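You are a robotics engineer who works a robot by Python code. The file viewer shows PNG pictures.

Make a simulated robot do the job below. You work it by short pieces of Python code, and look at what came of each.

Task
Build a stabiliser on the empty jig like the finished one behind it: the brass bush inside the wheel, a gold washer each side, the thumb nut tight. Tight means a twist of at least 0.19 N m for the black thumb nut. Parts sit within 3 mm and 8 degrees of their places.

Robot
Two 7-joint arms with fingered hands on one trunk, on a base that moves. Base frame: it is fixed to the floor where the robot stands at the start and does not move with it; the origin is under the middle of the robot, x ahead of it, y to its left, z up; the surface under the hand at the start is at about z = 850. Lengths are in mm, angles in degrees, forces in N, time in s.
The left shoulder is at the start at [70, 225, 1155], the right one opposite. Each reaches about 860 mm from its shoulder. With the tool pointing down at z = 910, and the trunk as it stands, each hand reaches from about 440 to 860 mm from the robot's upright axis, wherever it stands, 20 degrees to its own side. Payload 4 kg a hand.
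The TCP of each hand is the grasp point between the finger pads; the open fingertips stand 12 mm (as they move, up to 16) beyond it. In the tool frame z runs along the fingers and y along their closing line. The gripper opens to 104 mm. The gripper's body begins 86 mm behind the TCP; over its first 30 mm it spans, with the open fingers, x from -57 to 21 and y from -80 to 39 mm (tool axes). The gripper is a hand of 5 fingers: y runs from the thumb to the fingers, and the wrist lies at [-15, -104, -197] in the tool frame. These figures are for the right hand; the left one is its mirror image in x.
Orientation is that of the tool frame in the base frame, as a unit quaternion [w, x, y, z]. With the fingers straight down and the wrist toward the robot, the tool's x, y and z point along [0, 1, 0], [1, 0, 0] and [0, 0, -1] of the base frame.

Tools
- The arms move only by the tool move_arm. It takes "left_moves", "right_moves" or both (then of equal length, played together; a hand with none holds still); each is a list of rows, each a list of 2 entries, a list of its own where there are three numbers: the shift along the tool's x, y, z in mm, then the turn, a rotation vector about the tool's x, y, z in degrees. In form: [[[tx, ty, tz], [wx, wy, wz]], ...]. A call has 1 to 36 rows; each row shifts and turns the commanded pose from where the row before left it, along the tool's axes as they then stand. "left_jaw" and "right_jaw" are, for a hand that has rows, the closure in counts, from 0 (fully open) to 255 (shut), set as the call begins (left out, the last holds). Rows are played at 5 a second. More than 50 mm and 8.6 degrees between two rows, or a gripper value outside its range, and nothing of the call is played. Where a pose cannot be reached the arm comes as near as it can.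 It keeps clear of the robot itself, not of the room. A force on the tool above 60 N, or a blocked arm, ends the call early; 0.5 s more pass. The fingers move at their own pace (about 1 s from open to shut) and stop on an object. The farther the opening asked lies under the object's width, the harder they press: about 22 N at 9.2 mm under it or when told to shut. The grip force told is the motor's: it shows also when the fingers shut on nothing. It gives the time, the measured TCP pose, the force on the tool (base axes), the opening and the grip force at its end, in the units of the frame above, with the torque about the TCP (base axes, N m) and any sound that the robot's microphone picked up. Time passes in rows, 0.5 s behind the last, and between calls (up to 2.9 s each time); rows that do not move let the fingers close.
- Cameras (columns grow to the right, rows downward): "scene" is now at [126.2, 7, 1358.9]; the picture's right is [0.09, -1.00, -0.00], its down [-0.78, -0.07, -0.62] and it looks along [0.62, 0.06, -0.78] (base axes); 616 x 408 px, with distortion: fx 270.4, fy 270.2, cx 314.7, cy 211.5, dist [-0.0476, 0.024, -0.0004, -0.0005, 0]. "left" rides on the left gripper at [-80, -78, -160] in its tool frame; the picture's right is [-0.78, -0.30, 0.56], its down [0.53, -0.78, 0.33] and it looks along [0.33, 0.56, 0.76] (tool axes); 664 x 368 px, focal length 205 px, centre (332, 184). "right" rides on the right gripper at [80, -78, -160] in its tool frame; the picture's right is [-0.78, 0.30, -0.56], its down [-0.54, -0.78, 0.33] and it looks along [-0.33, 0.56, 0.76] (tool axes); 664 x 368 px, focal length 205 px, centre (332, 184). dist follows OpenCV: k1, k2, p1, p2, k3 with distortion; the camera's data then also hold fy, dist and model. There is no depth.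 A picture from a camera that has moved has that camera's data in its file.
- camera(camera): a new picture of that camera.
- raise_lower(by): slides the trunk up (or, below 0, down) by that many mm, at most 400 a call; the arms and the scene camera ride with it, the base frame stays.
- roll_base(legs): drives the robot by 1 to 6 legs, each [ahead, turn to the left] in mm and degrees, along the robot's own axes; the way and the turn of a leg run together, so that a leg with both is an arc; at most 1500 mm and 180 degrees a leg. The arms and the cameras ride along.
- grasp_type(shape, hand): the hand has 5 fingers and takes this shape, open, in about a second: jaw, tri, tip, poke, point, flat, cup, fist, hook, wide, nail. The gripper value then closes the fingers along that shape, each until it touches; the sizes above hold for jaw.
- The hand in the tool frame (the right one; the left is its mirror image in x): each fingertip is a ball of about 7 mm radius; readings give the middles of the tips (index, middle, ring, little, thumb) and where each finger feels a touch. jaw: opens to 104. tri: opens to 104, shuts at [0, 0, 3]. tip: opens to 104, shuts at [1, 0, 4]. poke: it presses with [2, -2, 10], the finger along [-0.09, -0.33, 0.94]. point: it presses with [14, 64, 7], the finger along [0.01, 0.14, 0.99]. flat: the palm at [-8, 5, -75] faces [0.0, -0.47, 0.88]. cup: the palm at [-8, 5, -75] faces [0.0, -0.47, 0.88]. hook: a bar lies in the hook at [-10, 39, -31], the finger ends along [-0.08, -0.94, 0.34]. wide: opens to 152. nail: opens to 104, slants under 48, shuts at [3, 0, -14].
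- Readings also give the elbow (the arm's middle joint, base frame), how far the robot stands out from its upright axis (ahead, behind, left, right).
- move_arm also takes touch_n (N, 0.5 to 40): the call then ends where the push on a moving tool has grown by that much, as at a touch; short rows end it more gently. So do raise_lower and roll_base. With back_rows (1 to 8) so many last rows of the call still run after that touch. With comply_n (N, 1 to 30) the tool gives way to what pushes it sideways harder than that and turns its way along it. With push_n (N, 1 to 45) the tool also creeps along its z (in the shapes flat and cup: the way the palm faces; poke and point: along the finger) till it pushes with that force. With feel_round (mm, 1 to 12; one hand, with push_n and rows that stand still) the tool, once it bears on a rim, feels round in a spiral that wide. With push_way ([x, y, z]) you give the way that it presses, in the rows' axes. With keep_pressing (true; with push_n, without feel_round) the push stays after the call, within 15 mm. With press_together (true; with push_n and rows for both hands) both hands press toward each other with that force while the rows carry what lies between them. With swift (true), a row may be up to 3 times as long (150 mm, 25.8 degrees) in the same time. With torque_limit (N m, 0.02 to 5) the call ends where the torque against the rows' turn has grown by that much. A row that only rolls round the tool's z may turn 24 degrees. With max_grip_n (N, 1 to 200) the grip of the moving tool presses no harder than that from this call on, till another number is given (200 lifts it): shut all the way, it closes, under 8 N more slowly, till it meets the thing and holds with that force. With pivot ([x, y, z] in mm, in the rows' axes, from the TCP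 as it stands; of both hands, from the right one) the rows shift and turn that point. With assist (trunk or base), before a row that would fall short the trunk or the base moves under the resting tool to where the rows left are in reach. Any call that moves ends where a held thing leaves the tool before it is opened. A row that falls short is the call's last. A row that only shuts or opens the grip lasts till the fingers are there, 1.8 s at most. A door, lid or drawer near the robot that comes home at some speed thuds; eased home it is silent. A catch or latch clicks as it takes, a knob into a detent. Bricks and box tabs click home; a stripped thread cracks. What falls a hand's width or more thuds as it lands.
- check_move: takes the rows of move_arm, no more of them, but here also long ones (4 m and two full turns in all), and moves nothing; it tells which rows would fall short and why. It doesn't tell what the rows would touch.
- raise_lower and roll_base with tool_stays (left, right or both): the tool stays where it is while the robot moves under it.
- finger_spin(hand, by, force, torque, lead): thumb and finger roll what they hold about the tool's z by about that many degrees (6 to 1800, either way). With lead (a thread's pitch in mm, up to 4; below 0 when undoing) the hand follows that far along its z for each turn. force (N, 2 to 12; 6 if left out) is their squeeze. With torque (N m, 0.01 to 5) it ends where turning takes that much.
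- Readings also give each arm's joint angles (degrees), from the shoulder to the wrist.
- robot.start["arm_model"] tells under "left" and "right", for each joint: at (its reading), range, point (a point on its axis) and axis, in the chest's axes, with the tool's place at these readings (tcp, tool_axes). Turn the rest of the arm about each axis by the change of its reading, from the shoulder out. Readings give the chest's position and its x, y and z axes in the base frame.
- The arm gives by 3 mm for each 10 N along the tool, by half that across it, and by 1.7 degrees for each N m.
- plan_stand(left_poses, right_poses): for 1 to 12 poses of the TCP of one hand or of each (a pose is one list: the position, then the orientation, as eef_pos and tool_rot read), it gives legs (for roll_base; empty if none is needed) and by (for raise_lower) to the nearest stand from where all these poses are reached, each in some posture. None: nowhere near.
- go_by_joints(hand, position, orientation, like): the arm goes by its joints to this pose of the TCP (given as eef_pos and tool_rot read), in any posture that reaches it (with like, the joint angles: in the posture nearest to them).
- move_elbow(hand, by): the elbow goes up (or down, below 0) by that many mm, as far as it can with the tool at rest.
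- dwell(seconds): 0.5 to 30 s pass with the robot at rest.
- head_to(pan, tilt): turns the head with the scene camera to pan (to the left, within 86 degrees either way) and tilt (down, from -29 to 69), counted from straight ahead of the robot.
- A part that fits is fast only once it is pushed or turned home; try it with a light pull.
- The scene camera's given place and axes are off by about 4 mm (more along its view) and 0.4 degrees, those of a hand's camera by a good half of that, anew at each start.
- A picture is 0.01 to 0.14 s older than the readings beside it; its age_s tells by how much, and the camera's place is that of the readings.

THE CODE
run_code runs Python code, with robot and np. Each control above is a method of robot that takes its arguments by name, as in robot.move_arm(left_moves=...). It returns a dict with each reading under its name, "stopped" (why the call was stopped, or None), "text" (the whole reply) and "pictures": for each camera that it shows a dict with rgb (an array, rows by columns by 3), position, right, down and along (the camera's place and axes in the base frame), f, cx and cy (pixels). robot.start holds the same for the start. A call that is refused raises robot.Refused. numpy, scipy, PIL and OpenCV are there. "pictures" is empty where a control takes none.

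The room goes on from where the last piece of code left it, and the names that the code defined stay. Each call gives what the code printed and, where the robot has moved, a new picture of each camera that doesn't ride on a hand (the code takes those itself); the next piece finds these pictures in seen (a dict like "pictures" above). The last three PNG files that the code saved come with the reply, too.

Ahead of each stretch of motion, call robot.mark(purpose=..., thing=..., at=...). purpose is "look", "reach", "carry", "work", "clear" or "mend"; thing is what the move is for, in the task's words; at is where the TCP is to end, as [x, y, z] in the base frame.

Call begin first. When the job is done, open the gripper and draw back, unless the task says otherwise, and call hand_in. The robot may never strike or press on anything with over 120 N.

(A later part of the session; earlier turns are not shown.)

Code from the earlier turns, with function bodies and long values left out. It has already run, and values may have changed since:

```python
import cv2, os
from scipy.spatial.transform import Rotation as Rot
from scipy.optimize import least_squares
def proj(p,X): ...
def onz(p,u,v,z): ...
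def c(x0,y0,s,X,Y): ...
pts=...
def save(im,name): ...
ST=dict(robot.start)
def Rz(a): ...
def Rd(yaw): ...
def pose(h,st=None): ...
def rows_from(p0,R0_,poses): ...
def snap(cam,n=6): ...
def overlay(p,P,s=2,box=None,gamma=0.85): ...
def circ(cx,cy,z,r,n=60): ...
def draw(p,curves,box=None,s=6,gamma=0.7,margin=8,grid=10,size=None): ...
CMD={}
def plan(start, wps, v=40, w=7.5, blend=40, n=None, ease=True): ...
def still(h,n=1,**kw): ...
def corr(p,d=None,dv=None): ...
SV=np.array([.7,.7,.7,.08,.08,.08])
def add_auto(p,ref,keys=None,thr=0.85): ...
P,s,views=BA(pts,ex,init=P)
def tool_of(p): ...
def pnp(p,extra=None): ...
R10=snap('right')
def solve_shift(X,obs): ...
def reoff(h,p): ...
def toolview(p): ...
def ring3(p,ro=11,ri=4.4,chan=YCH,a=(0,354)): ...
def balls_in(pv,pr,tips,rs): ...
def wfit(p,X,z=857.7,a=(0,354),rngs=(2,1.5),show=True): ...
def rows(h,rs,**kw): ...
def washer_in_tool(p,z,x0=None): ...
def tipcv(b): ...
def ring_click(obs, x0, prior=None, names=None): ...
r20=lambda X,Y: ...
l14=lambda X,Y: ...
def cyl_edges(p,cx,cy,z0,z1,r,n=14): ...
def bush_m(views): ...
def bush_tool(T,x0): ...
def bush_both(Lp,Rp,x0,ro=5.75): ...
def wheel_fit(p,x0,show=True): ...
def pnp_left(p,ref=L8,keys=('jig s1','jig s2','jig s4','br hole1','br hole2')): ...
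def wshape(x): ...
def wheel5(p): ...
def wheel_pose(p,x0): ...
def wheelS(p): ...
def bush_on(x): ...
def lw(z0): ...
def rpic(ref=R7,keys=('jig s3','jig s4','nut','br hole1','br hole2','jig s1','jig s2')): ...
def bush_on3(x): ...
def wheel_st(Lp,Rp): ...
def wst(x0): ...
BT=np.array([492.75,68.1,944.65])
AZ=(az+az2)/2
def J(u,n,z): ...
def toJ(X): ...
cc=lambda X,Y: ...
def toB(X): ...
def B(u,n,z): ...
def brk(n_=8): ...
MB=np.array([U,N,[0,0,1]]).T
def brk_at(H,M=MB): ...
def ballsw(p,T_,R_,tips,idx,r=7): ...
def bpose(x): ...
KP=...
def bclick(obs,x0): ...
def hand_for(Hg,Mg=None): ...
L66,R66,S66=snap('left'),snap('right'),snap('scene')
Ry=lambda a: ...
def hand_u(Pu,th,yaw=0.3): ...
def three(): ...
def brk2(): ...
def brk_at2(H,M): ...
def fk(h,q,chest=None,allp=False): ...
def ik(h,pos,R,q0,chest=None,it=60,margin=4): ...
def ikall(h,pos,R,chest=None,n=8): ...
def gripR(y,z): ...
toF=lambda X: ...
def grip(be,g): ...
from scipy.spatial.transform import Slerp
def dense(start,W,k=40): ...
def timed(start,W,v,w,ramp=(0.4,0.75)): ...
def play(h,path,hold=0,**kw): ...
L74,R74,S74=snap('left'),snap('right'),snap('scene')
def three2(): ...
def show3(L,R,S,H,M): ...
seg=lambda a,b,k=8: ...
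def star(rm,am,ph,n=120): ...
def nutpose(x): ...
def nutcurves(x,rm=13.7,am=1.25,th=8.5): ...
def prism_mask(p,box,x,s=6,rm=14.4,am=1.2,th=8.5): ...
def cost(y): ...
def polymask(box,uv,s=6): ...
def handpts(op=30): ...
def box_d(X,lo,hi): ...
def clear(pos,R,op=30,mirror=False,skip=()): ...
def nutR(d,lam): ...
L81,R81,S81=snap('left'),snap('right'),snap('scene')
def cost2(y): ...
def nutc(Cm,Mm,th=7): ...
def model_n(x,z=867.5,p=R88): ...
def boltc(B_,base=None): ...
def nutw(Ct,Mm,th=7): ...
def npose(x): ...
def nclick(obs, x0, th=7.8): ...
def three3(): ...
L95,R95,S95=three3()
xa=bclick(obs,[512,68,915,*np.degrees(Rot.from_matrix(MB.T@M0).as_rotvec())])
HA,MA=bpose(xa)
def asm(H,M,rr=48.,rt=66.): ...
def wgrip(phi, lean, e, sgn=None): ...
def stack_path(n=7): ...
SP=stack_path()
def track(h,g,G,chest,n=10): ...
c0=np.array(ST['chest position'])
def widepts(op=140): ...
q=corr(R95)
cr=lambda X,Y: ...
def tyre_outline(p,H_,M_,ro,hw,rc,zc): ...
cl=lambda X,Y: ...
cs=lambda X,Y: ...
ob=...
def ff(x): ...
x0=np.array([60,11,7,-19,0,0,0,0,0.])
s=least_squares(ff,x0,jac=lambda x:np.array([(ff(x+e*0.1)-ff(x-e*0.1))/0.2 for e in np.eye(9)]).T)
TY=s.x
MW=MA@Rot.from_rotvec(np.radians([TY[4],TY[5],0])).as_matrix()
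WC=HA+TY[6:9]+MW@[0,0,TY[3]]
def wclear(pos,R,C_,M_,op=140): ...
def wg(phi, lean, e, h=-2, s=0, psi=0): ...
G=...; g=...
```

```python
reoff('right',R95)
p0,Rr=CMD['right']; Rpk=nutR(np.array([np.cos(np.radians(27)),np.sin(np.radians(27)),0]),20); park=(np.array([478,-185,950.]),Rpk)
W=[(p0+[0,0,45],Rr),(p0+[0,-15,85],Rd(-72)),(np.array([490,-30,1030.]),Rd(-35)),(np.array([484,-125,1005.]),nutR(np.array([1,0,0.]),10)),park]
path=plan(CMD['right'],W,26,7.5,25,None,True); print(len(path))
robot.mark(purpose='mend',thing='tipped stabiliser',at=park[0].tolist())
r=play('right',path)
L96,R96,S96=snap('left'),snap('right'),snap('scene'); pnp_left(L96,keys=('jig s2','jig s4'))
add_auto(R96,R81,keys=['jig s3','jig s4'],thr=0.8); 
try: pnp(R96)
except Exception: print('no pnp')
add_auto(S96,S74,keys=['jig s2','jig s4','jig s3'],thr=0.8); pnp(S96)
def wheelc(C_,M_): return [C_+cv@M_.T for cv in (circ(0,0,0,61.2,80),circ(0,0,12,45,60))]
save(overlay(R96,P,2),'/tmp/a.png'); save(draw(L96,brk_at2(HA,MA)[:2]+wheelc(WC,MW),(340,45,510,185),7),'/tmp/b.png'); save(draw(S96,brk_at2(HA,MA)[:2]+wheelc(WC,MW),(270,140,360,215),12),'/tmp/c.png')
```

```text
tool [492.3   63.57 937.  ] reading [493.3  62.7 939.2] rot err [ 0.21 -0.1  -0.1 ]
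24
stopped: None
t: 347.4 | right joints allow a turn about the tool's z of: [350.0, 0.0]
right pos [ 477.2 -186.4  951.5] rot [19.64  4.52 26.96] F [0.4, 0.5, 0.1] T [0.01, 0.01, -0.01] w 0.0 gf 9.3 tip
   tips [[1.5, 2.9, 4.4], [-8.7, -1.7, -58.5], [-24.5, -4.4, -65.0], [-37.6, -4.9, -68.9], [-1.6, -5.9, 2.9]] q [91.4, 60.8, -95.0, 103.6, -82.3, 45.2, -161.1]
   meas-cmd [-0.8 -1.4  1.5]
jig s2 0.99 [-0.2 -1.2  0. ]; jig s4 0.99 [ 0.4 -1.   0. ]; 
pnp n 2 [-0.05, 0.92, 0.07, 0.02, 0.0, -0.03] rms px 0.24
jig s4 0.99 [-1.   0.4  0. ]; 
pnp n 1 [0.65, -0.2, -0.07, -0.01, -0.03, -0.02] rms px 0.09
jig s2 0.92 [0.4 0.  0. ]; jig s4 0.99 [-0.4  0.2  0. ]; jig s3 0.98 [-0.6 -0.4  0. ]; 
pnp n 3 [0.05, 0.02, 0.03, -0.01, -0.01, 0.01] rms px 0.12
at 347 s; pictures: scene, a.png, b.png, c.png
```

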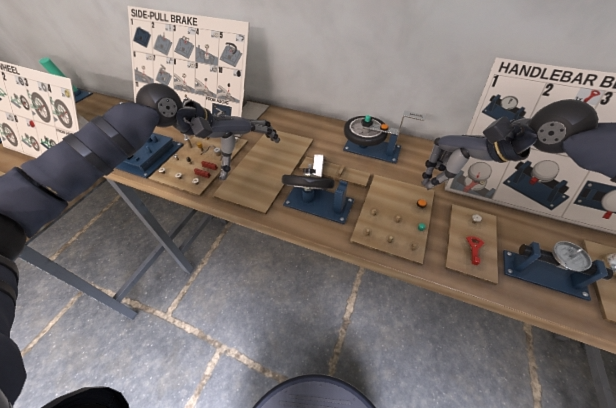

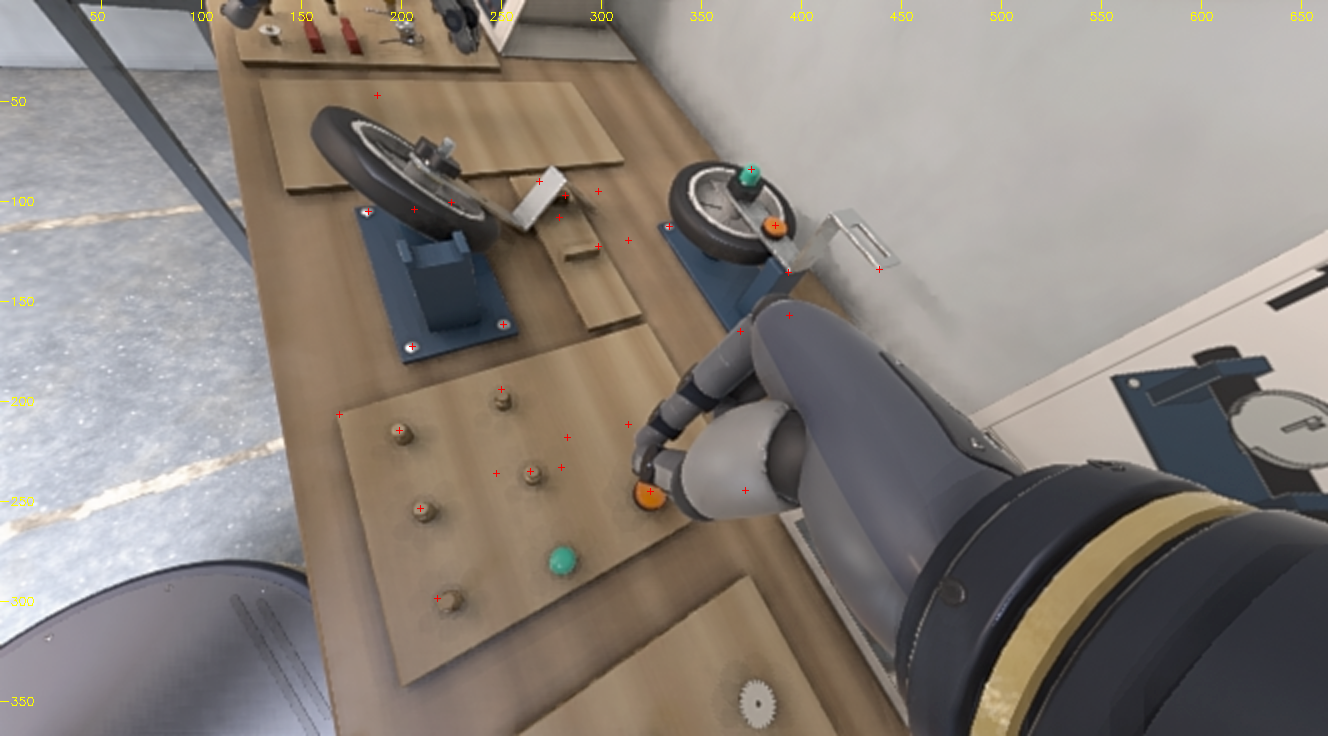

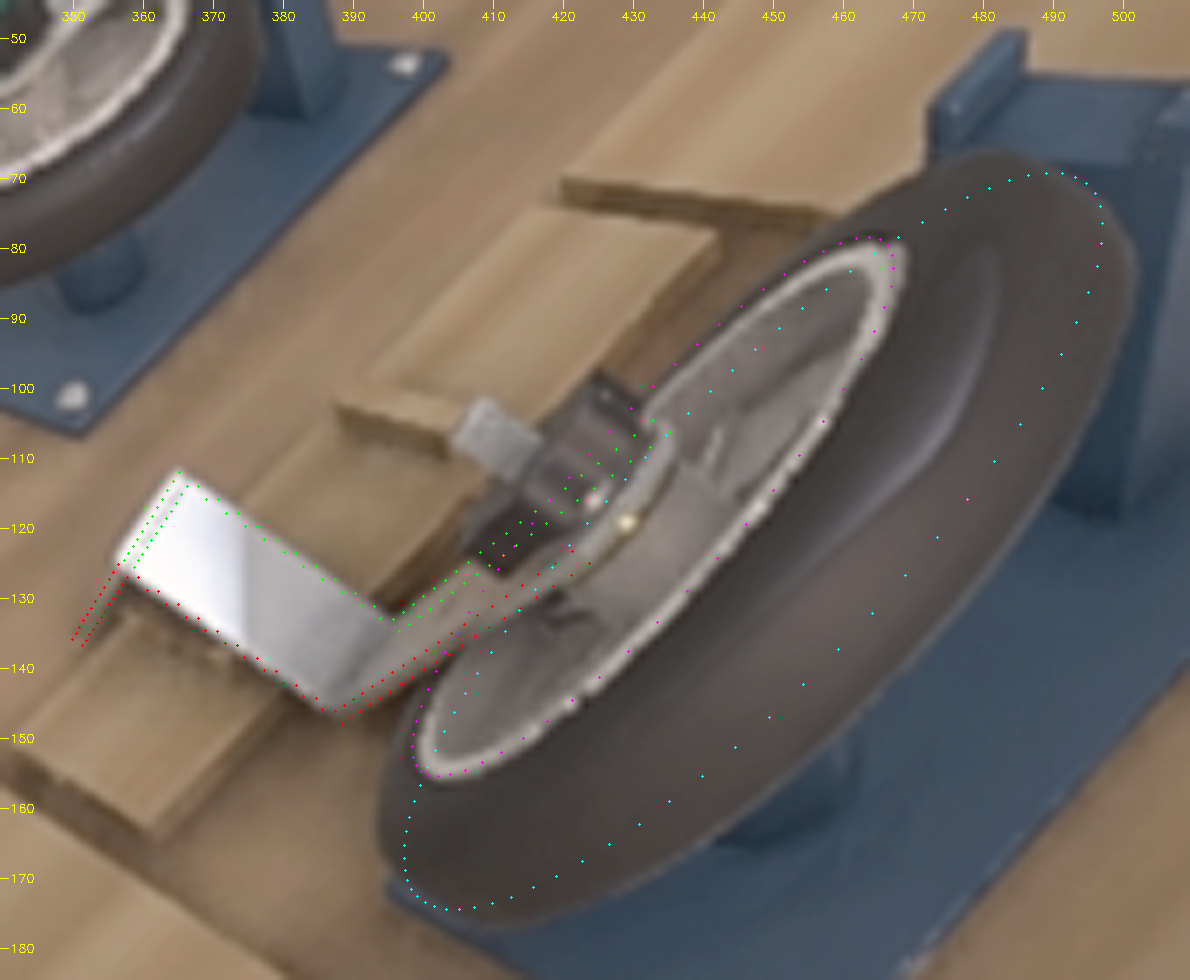

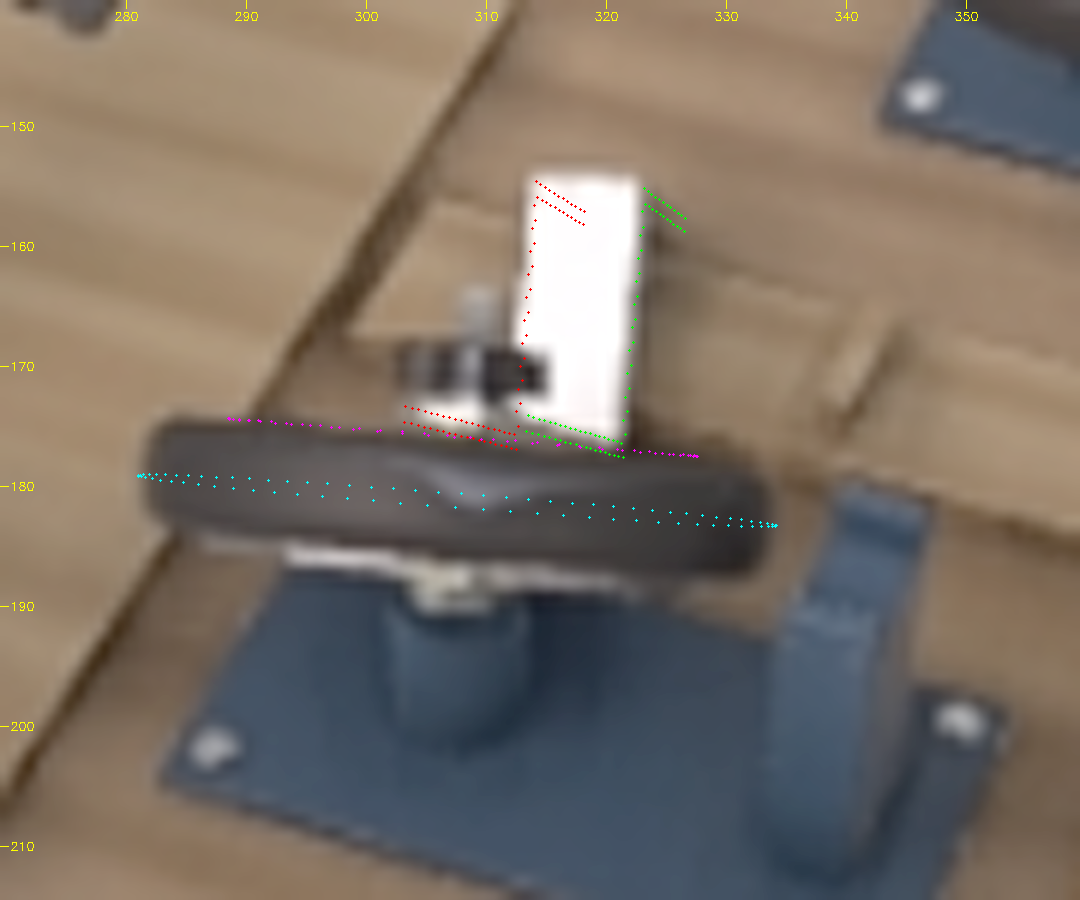

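```python
reoff('left',L96); CMD['left']=(CMD['left'][0],pose('left')[1])
gw,GW=wg(52,-18,8,-1.5,0,1.5); gp=(WC+MW@gw,MW@GW); pre=(gp[0]-gp[1][:,2]*50,gp[1]); print(gp[0],pre[0],gp[1])
p0,Rr=CMD['left']; sl=Slerp([0,1],Rot.from_matrix([Rr,gp[1]]))
WL=[(p0+[0,-5,45],sl(0.08).as_matrix()),(np.array([535,150,1000.]),sl(0.45).as_matrix()),(np.array([535,85,1000.]),sl(0.85).as_matrix()),(gp[0]-gp[1][:,2]*80,gp[1]),pre]
path=plan(CMD['left'],WL,24,7,25,None,True); print(len(path))
for p_,R_f in path[::2]+[path[-1]]:
    cl_=wclear(p_,R_f,WC,MW,136); k=min(cl_,key=lambda k:cl_[k][0]); print(np.round(p_),k,cl_[k])
for d in (40,30,20,10,0):
    cl_=wclear(gp[0]-gp[1][:,2]*d,gp[1],WC,MW,133); print(d,{k:cl_[k] for k in ('post','bench','plate','tyre','lower')})
WG=np.array([BT[0],BT[1],904.0])
def wh(C_,M_): return C_+M_@gw,M_@GW
slw=Slerp([0,1],Rot.from_matrix([MW,Rz(-10)]))
seq=[wh(WC+[0,4,12],MW)]+[wh(WG+[0,10,20],slw(s).as_matrix()) for s in (0.5,1)]+[wh(WG+[0,5,18],Rz(a)) for a in (-40,-70,AZ)]+[wh(WG,MB)]
print(robot.check_move(left_moves=rows_from(*CMD['left'],WL+[gp]+seq))['text'])
```

```text
tool [537.95 205.89 923.82] reading [539.5 206.1 924.6] rot err [0.32 0.58 0.07]
[500.92  62.18 897.25] [525.85  71.95 939.48] [[-0.68  0.54 -0.5 ]
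 [ 0.7   0.69 -0.2 ]
 [ 0.24 -0.48 -0.84]]
21
[538. 206. 926.] lboard (58.1, 12)
[538. 204. 943.] lboard (77.5, 12)
[538. 196. 969.] nut (103.8, 1)
[537. 177. 984.] tyre (98.1, 11)
[535. 156. 996.] tyre (88.3, 11)
[ 535.  133. 1000.] tyre (79.7, 12)
[ 535.  109. 1000.] tyre (77.3, 12)
[536.  87. 995.] nut (75.6, 1)
[537.  78. 968.] nut (59.9, 0)
[530.  74. 947.] tyre (41.5, 6)
[526.  72. 939.] tyre (34.0, 6)
[526.  72. 939.] tyre (34.0, 6)
40 {'post': (42.5, 12), 'bench': (41.0, 1), 'plate': (42.5, 1), 'tyre': (24.3, 6), 'lower': (43.9, 0)}
30 {'post': (33.4, 12), 'bench': (32.6, 1), 'plate': (32.6, 1), 'tyre': (16.7, 5), 'lower': (38.3, 0)}
20 {'post': (24.4, 12), 'bench': (24.1, 1), 'plate': (22.7, 1), 'tyre': (9.9, 5), 'lower': (34.2, 0)}
10 {'post': (15.3, 12), 'bench': (15.7, 1), 'plate': (13.0, 1), 'tyre': (5.5, 5), 'lower': (30.8, 2)}
0 {'post': (6.3, 12), 'bench': (7.2, 1), 'plate': (3.8, 1), 'tyre': (4.0, 10), 'lower': (26.2, 2)}
every row is in reach
left fingertips at the last pose, as now bent (base frame): [[530.0, -2.0, 914.0], [543.0, 7.0, 907.0], [557.0, 17.0, 906.0], [571.0, 35.0, 919.0], [442.0, 129.0, 908.0]]
at 347 s; pictures: scene
```

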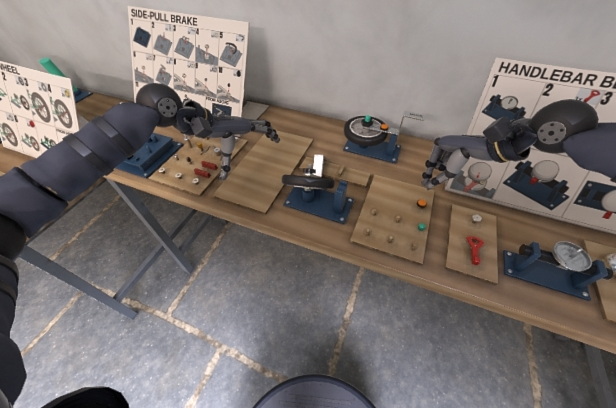

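```python
robot.mark(purpose='mend',thing='tipped stabiliser',at=gp[0].tolist())
r=play('left',path,left_jaw=29)
L97,R97,S97=snap('left'),snap('right'),snap('scene')
add_auto(R97,R96,keys=['jig s4'],thr=0.8); pnp(R97)
save(overlay(L97,P,2),'/tmp/a.png'); 
T_,R_=tool_of(L97); tips=ST['left_fingertips']
save(draw(R97,wheelc(WC,MW)+ballsw(R97,T_,R_,tips,(0,1,2,4)),(130,0,330,150),6),'/tmp/b.png')
```

```text
stopped: None
t: 351.9 | left joints allow a turn about the tool's z of: [140.0, -30.0]
left pos [527.6  71.2 939.4] rot [ 1.27 33.01 46.27] F [-0.2, -0.1, 0.5] T [-0.01, -0.01, -0.02] w 133.9 gf 0.1 wide
   tips [[-6.4, 73.4, -7.1], [10.9, 75.2, -5.8], [28.1, 74.3, -10.0], [43.4, 70.8, -30.0], [0.3, -74.4, -7.4]] q [86.1, 9.3, -82.7, 56.1, 75.2, -106.6, 88.0]
   meas-cmd [ 1.75 -0.75 -0.08]
jig s4 1.0 [-1.   0.2  0. ]; 
pnp n 1 [0.64, -0.12, -0.02, -0.01, -0.03, -0.02] rms px 0.08
at 352 s; pictures: scene, a.png, b.png
```

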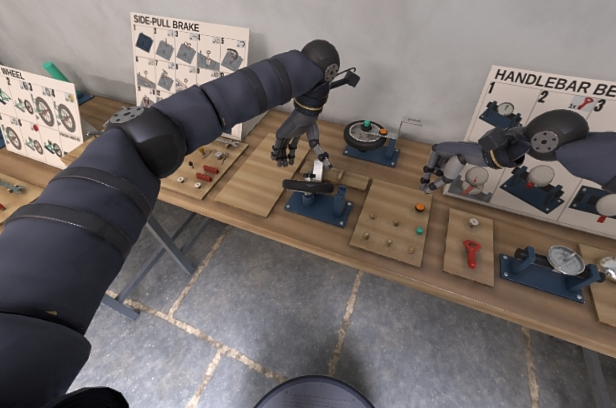

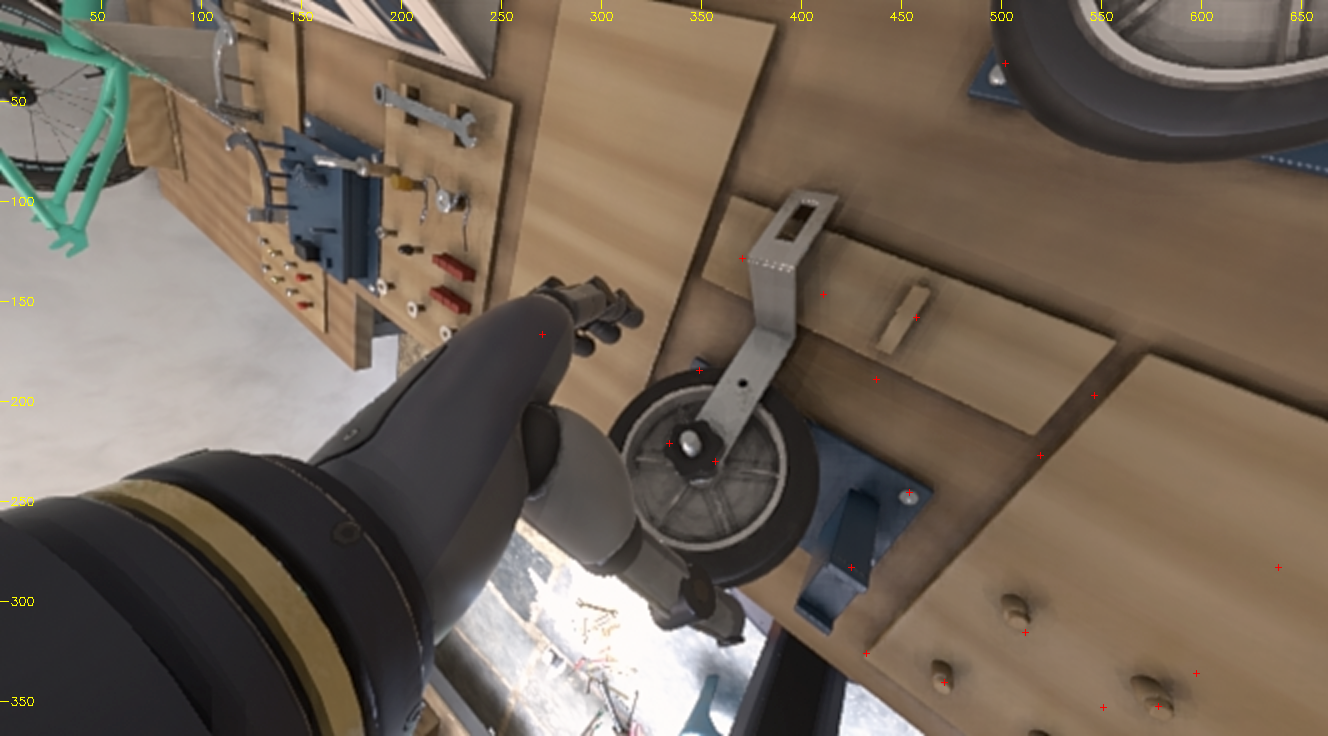

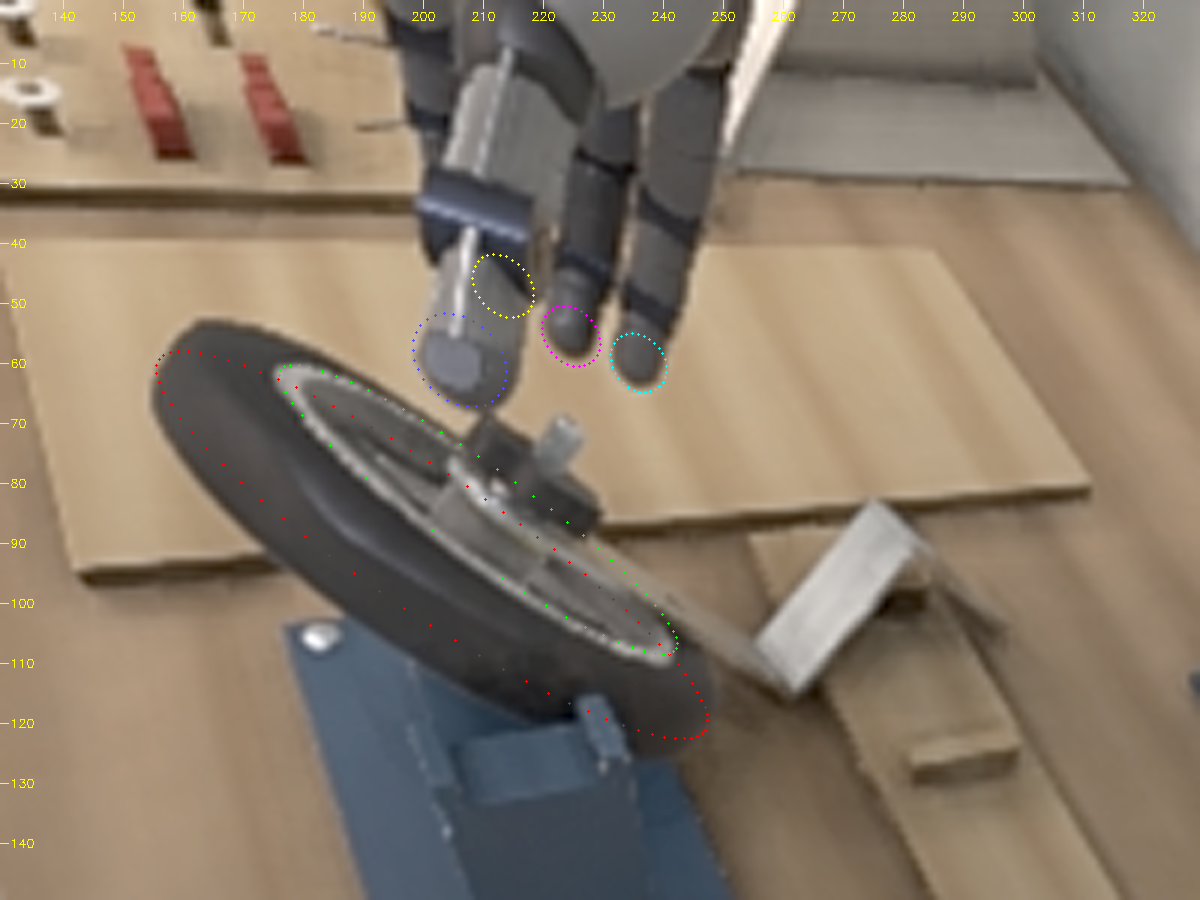

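```python
add_auto(L97,R10,keys=['jig s3'],thr=0.75)
if not any(o[0] is L97 for o in pts['jig s3']): pts['jig s3'].append((L97,*c(0,0,2,908,497)))
ob=[(P['jig s3'],[o[1:] for o in pts['jig s3'] if o[0] is L97][0]),(HA+MA@np.array(KP['h2b']),c(0,0,2,743,383)),(HA+MA@np.array(KP['tip']),c(0,0,2,690,440)),(np.array([P['peg1'][0],P['peg1'][1],868.7]),c(0,0,2,1160,709)),(np.array([399.5,-70.4,869]),c(0,0,2,943,685))]
X=np.array([o[0] for o in ob]); uv=np.array([o[1] for o in ob]); w=np.array([2,1,1,.5,.5])[:,None]
s=least_squares(lambda d:np.concatenate([((proj(corr(L97,dv=d),X)-uv)*w/0.6).ravel(),d/SV/1.3]),np.zeros(6),loss='soft_l1'); L97['dv']=s.x; print(s.x,np.round(proj(corr(L97),X)-uv,1).tolist())
reoff('left',L97)
save(draw(L97,wheelc(WC,MW)+brk_at2(HA,MA)[:2],(270,80,480,330),4),'/tmp/a.png')
r=play('left',timed(CMD['left'],[(gp[0]-gp[1][:,2]*25,gp[1]),gp],5,2,ramp=(0.4,0.75)),touch_n=2)
L98,R98,S98=snap('left'),snap('right'),snap('scene')
add_auto(R98,R96,keys=['jig s4'],thr=0.8); pnp(R98)
add_auto(L98,L97,keys=['jig s3'],thr=0.75)
try: pnp(L98)
except Exception: print('no pnp')
T_,R_=tool_of(L98); tips=ST['left_fingertips']; print(T_,gp[0])
for t in tips: v=MW.T@(T_+R_@np.array(t)-WC); print(np.round(v,1),round(np.hypot(v[0],v[1]),1))
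save(draw(R98,wheelc(WC,MW)+ballsw(R98,T_,R_,tips,(0,1,2,4)),(130,10,330,160),6),'/tmp/b.png')
save(draw(L98,wheelc(WC,MW)+ballsw(L98,T_,R_,tips,(0,1,2,4)),(240,80,480,360),4),'/tmp/c.png')
```

```text
[ 2.11 -0.12 -0.32 -0.03 -0.03 -0.04] [[0.2, -0.3], [0.7, 0.9], [-0.2, -0.6], [-56.2, 26.5], [-1.7, 0.8]]
tool [529.37  71.81 938.41] reading [527.6  71.2 939.4] rot err [-0.24 -0.25 -0.28]
stopped: None
t: 354.6 | left joints allow a turn about the tool's z of: [150.0, -40.0]
left pos [498.5  62.1 898.5] rot [ 1.27 33.01 46.27] F [-0.1, 0.2, 0.8] T [-0.01, 0.03, 0.0] w 133.9 gf 0.1 wide
   tips [[-6.4, 73.4, -7.1], [10.9, 75.2, -5.8], [28.1, 74.3, -10.0], [43.4, 70.8, -30.0], [0.3, -74.4, -7.4]] q [81.4, 11.7, -85.6, 64.5, 75.1, -102.9, 94.9]
   meas-cmd [-2.42 -0.08  1.25]
jig s4 0.99 [-1.   0.4  0. ]; 
pnp n 1 [0.65, -0.2, -0.07, -0.01, -0.03, -0.02] rms px 0.09
jig s3 0.99 [-2.6  0.   0. ]; 
pnp n 1 [2.13, -0.03, -0.35, -0.0, -0.04, 0.0] rms px 0.09
[500.96  61.89 897.73] [500.92  62.18 897.25]
[55.3 49.1  6.6] 74.0
[44.  60.6  0. ] 74.9
[29.6 70.9 -1.4] 76.8
[10.9 80.7 12.8] 81.4
[-41.3 -62.7   0.1] 75.1
at 355 s; pictures: scene, a.png, b.png, c.png
```

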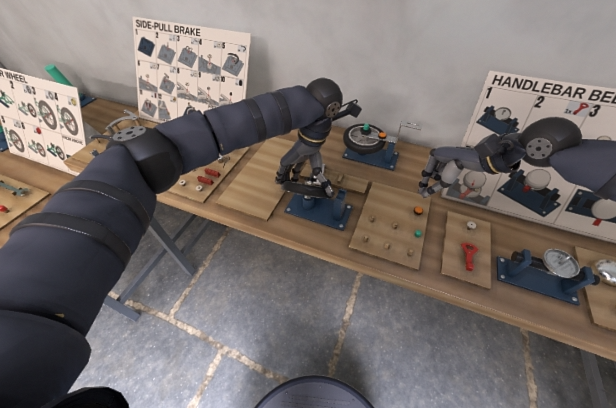

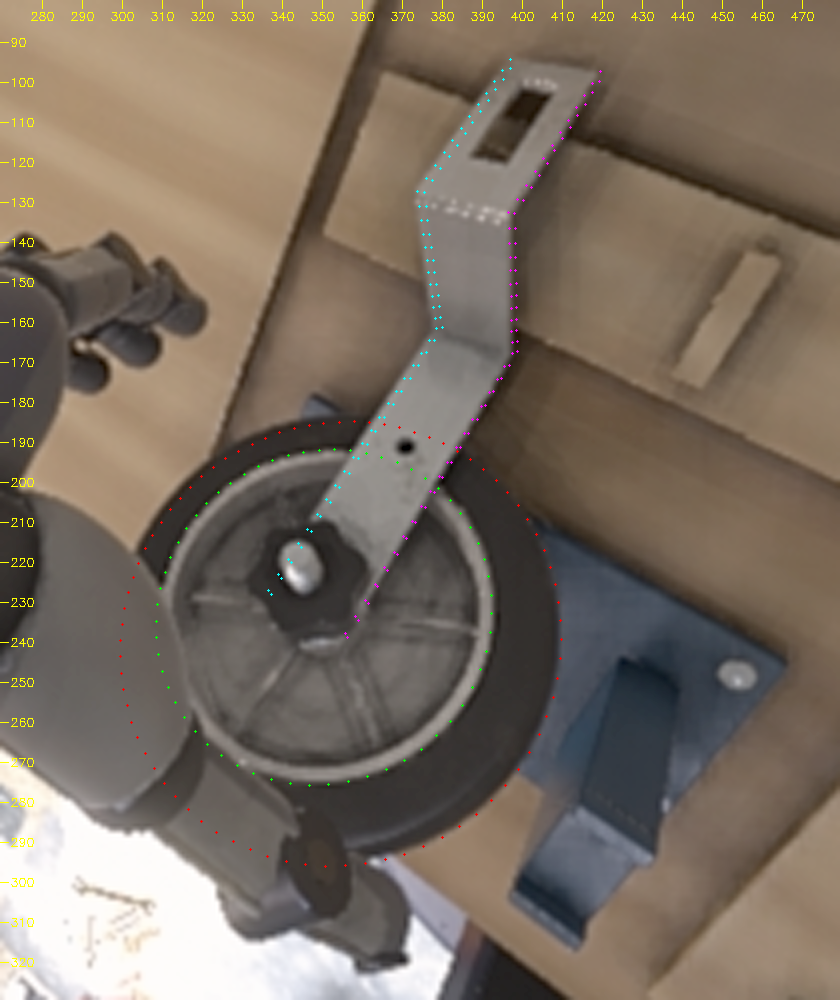

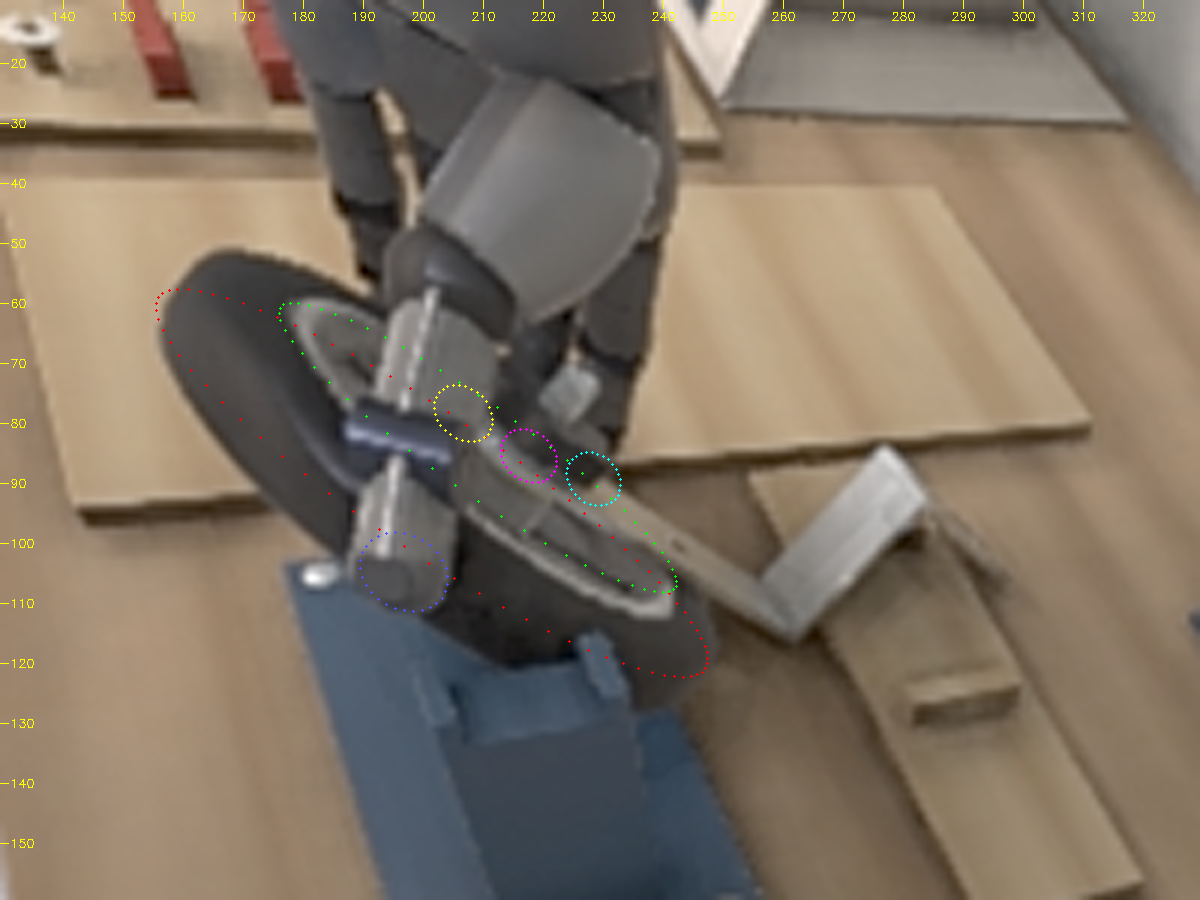

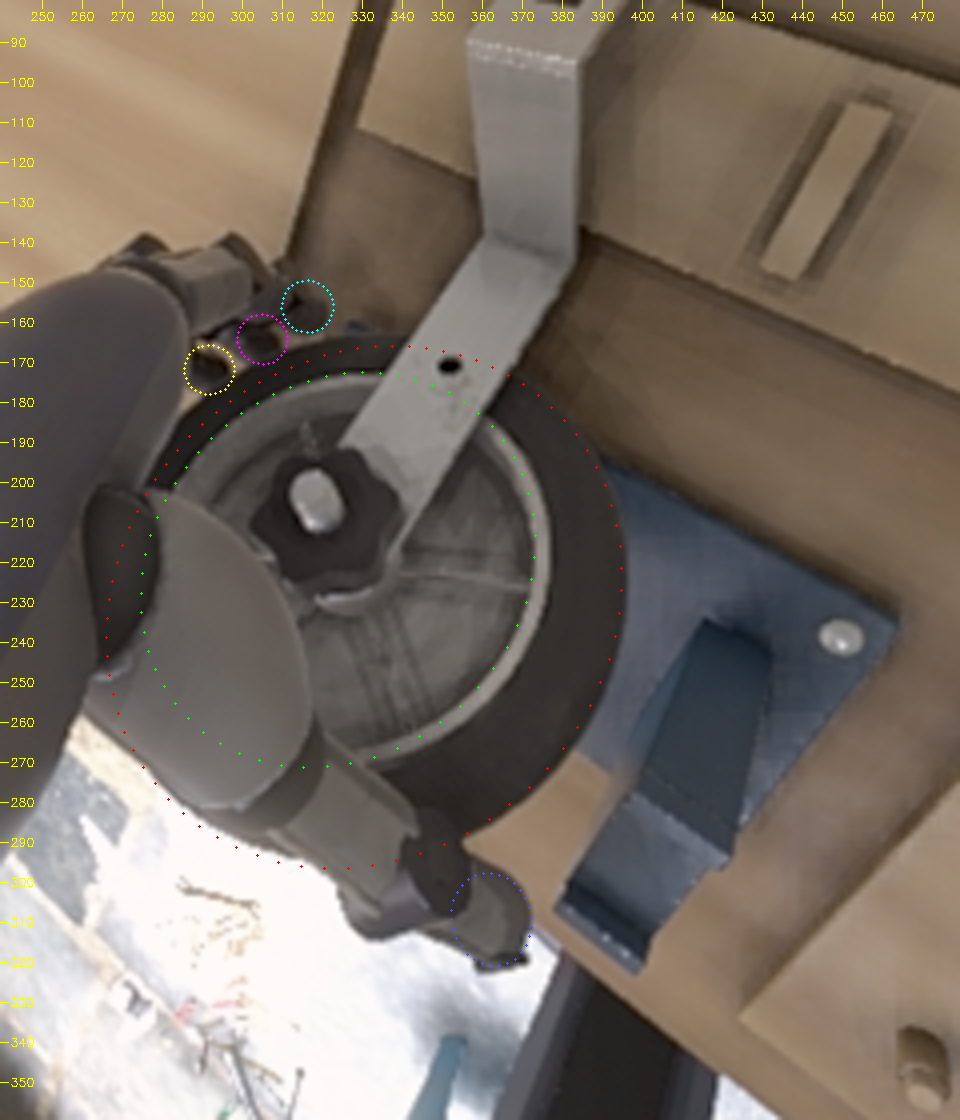

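```python
def wpose(x): return np.array(x[:3]),Rot.from_rotvec(np.radians([x[3],x[4],0])).as_matrix()
def wfit2(rim,tyre,x0):
    def f(x):
        C_,M_=wpose(x); r=[]
        hs={}
        for p,uv in tyre:
            if id(p) not in hs: hs[id(p)]=tyre_outline(p,C_,M_,60.5,10.8,8.5,0)
            r.append(cv2.pointPolygonTest(hs[id(p)],(float(uv[0]),float(uv[1])),True))
        for p,uv in rim:
            a=proj(corr(p),C_+circ(0,0,12,43.3,360)@M_.T); d=a-uv; j=np.linalg.norm(d,axis=1).argmin(); t=a[(j+1)%360]-a[j-1]; t/=np.linalg.norm(t); r.append(d[j,0]*t[1]-d[j,1]*t[0])
        return np.array(r)
    s=least_squares(f,np.array(x0,float),jac=lambda x:np.array([(f(x+e*0.1)-f(x-e*0.1))/0.2 for e in np.eye(5)]).T,loss='soft_l1',f_scale=0.5); print(np.round(s.x,2),np.round(s.fun,1)); return s.x
cl=lambda X,Y:np.array(c(240,80,4,X,Y)); cr=lambda X,Y:np.array(c(130,10,6,X,Y))
rim=[(L98,cl(*q)) for q in [(215,470),(285,402),(350,380),(500,432),(535,500),(544,565),(525,650),(470,720),(400,752)]]+[(R98,cr(*q)) for q in [(300,320),(320,303),(370,325),(335,390),(480,520),(560,575),(630,607),(665,605)]]
tyre=[(L98,cl(*q)) for q in [(180,425),(260,358),(370,332),(520,372),(595,455),(627,570),(605,700),(540,790),(480,830)]]+[(R98,cr(*q)) for q in [(160,320),(190,265),(240,249),(330,275),(190,400),(260,495),(335,565),(480,655),(716,640),(690,700)]]
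xw=wfit2(rim,tyre,[*WC,0.5,44]); WC2,Mw=wpose(xw); ax=Mw[:,2]; print(WC2,ax,np.degrees(np.arccos(ax[2])))
KP['h2b']=(48.1,0,-1.0)
xa=bclick([(L98,'h2b',cl(449,366)),(L98,'tip',cl(311,489)),(L98,'lin_p',cl(484,234)),(L98,'lin_m',cl(577,258)),(L98,'tp',cl(467,41)),(L98,'tm',cl(585,62)),(R98,'tip',cr(580,378)),(R98,'lout_p' if 0 else 'lin_p',cr(755,594)),(R98,'tp',cr(884,446))],xa); HA2,MA2=bpose(xa); print(MA2[:,2],MA2[:,0],HA2+MA2@[0,0,-18.5],toJ(HA2+MA2@[0,0,-38]))
bx_=MA2[:,0]-ax*(MA2[:,0]@ax); bx_/=np.linalg.norm(bx_); MW2=np.array([bx_,np.cross(ax,bx_),ax]).T
for t in tips: v=MW2.T@(T_+R_@np.array(t)-WC2); print(np.round(v,1),round(np.hypot(v[0],v[1]),1))
print(wclear(T_,R_,WC2,MW2,134))
```

```text
[500.25  66.44 905.57   7.6   43.76] [ 1.4 -0.7 -0.5 -0.9 -0.1  0.4 -0.   0.4  1.3 -0.7 -1.2 -1.4 -0.9  0.9  0.2 -0.2  0.9 -0.3 -0.8 -5.3 -2.1 -0.6  0.8 -0.2 -0.   1.   1.2 -0.6  0.6  0.2 -1.6
  0.5 -0.2  0.2  0.4 -0. ]
[500.25  66.44 905.57] [ 0.69 -0.12  0.71] 44.418155950211215
click fit [512.77, 64.79, 916.28, -39.94, 34.46, 90.39] [ 0.2  0.5 -0.2  0.1  0.6 -0.4 -0.8  0.6  0.1 -0.5 -1.4  0.2  0.8  0.5  0.9 -1.2  0.1  1.4]
[ 0.72 -0.11  0.68] [ 0.67 -0.12 -0.73] [499.38  66.82 903.67] [  1.24  -7.42 890.38]
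[55.9 50.5  1.1] 75.4
[44.9 61.5 -6.8] 76.1
[30.7 71.8 -9.5] 78.1
[12.  83.4  3.3] 84.3
[-42.9 -59.5   5.5] 73.3
{'post': (7.0, 12), 'plate': (4.3, 1), 'bench': (7.9, 1), 'lboard': (10.7, 8), 'bboard': (35.6, 2), 'model': (96.9, 24), 'upper': (60.6, 3), 'riser': (45.3, 0), 'lower': (29.1, 2), 'nut': (20.8, 17), 'tyre': (3.4, 10)}
at 355 s; pictures: none, as the robot has not moved
```

```python
WC2=np.array([500.0,66.6,905.0]); ax=np.array([0.70,-0.115,0.70]); ax/=np.linalg.norm(ax); bx_=MA2[:,0]-ax*(MA2[:,0]@ax); bx_/=np.linalg.norm(bx_); MW2=np.array([bx_,np.cross(ax,bx_),ax]).T
gw,GW=wg(50,-15,7,-1.0,0,1.0); gp=(WC2+MW2@gw,MW2@GW)
print(wclear(*gp,WC2,MW2,134)); print(np.degrees(Rot.from_matrix(gp[1]@R_.T).as_rotvec()),gp[0]-T_)
for t in tips: v=MW2.T@(gp[0]+gp[1]@np.array(t)-WC2); print(np.round(v,1),round(np.hypot(v[0],v[1]),1))
print(robot.check_move(left_moves=rows_from(*CMD['left'],[gp]))['text'][:100])
```

```text
{'post': (4.8, 12), 'plate': (5.1, 1), 'bench': (9.2, 1), 'lboard': (12.8, 6), 'bboard': (32.1, 2), 'model': (81.7, 24), 'upper': (52.5, 3), 'riser': (42.2, 0), 'lower': (25.0, 2), 'nut': (20.7, 17), 'tyre': (5.2, 5)}
[ 5.35  3.55 -5.53] [-0.66 -0.49 -0.12]
[56.5 48.3  5.4] 74.3
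[45.2 60.3 -0.3] 75.3
[31.1 71.  -0.7] 77.5
[13.3 80.9 14.6] 82.0
[-43.5 -60.7   1.4] 74.7
every row is in reach
left fingertips at the last pose, as now bent (base frame): [[548.0, 107.0, 87
at 355 s; pictures: scene
```

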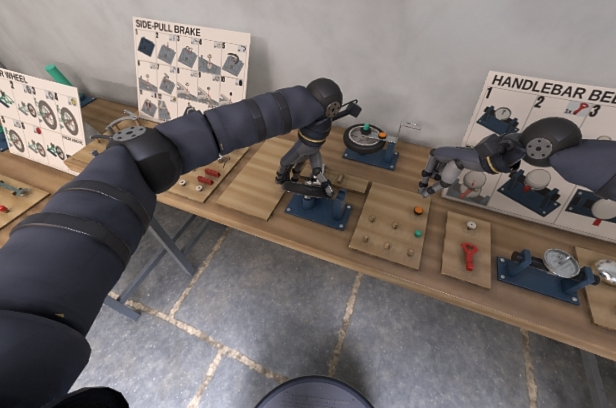

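```python
reoff('left',L98)
r=play('left',timed(CMD['left'],[gp],2,2.5,ramp=(0.6,)),touch_n=3)
if not r['stopped']: r=still('left',4,left_jaw=255,max_grip_n=30)
L99,R99,S99=snap('left'),snap('right'),snap('scene')
add_auto(R99,R96,keys=['jig s4'],thr=0.8); pnp(R99)
add_auto(L99,L97,keys=['jig s3'],thr=0.75)
try: pnp(L99)
except Exception: print('no pnp')
T_,R_=tool_of(L99); tips=ST['left_fingertips']; print(T_,gp[0])
for t in tips: v=MW2.T@(T_+R_@np.array(t)-WC2); print(np.round(v,1),round(np.hypot(v[0],v[1]),1))
save(draw(R99,wheelc(WC2,MW2)+ballsw(R99,T_,R_,tips,(0,1,2,4)),(130,10,330,160),6),'/tmp/b.png')
save(draw(L99,wheelc(WC2,MW2)+ballsw(L99,T_,R_,tips,(0,1,2,4)),(240,80,480,360),4),'/tmp/c.png')
```

```text
tool [500.96  61.89 897.73] reading [498.5  62.1 898.5] rot err [-0.14 -0.31 -0.3 ]
stopped: None
t: 356.2 | left joints allow a turn about the tool's z of: [130.0, -30.0]
left pos [498.3  61.7 899.2] rot [ 8.93 34.04 42.29] F [0.4, -0.2, 0.5] T [-0.04, 0.0, -0.01] w 133.9 gf 0.0 wide
   tips [[-6.4, 73.4, -7.1], [10.9, 75.2, -5.8], [28.1, 74.3, -10.0], [43.4, 70.8, -30.0], [0.3, -74.4, -7.4]] q [82.5, 6.5, -88.2, 57.5, 74.4, -106.2, 86.9]
   meas-cmd [-2.    0.3   1.59]
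stopped: None
t: 358.0 | left joints allow a turn about the tool's z of: [130.0, -30.0]
left pos [498.7  62.1 898.4] rot [ 9.01 34.11 42.03] F [0.3, 0.7, 3.8] T [0.0, -0.03, -0.06] w 120.2 gf 22.3 wide
   tips [[-6.0, 65.9, -3.9], [12.5, 65.3, -0.4], [27.8, 62.1, -2.6], [42.2, 59.4, -21.2], [-1.8, -63.7, -1.7]] q [82.5, 6.6, -88.1, 57.6, 74.4, -106.2, 86.9]
    left_mean force: [0.65, 0.15, 1.09]
    left_touch: [[-6.3, 60.7, -13.7], [11.7, 60.7, -0.2], [26.6, 58.5, -1.2], -, [-1.0, -59.0, -17.1]]
jig s4 0.99 [-1.   0.4  0. ]; 
pnp n 1 [0.65, -0.2, -0.07, -0.01, -0.03, -0.02] rms px 0.09
jig s3 0.96 [-3.2 -0.2  0. ]; 
pnp n 1 [2.73, 0.17, -0.38, 0.01, -0.04, -0.0] rms px 0.09
[500.64  61.32 898.95] [500.3   61.4  897.61]
[51.7 41.9  3.2] 66.6
[38.5 52.6 -5. ] 65.2
[24.8 60.1 -6.9] 65.0
[ 8.6 70.   7.3] 70.6
[-34.9 -54.4  -2.1] 64.7
at 358 s; pictures: scene, b.png, c.png
```

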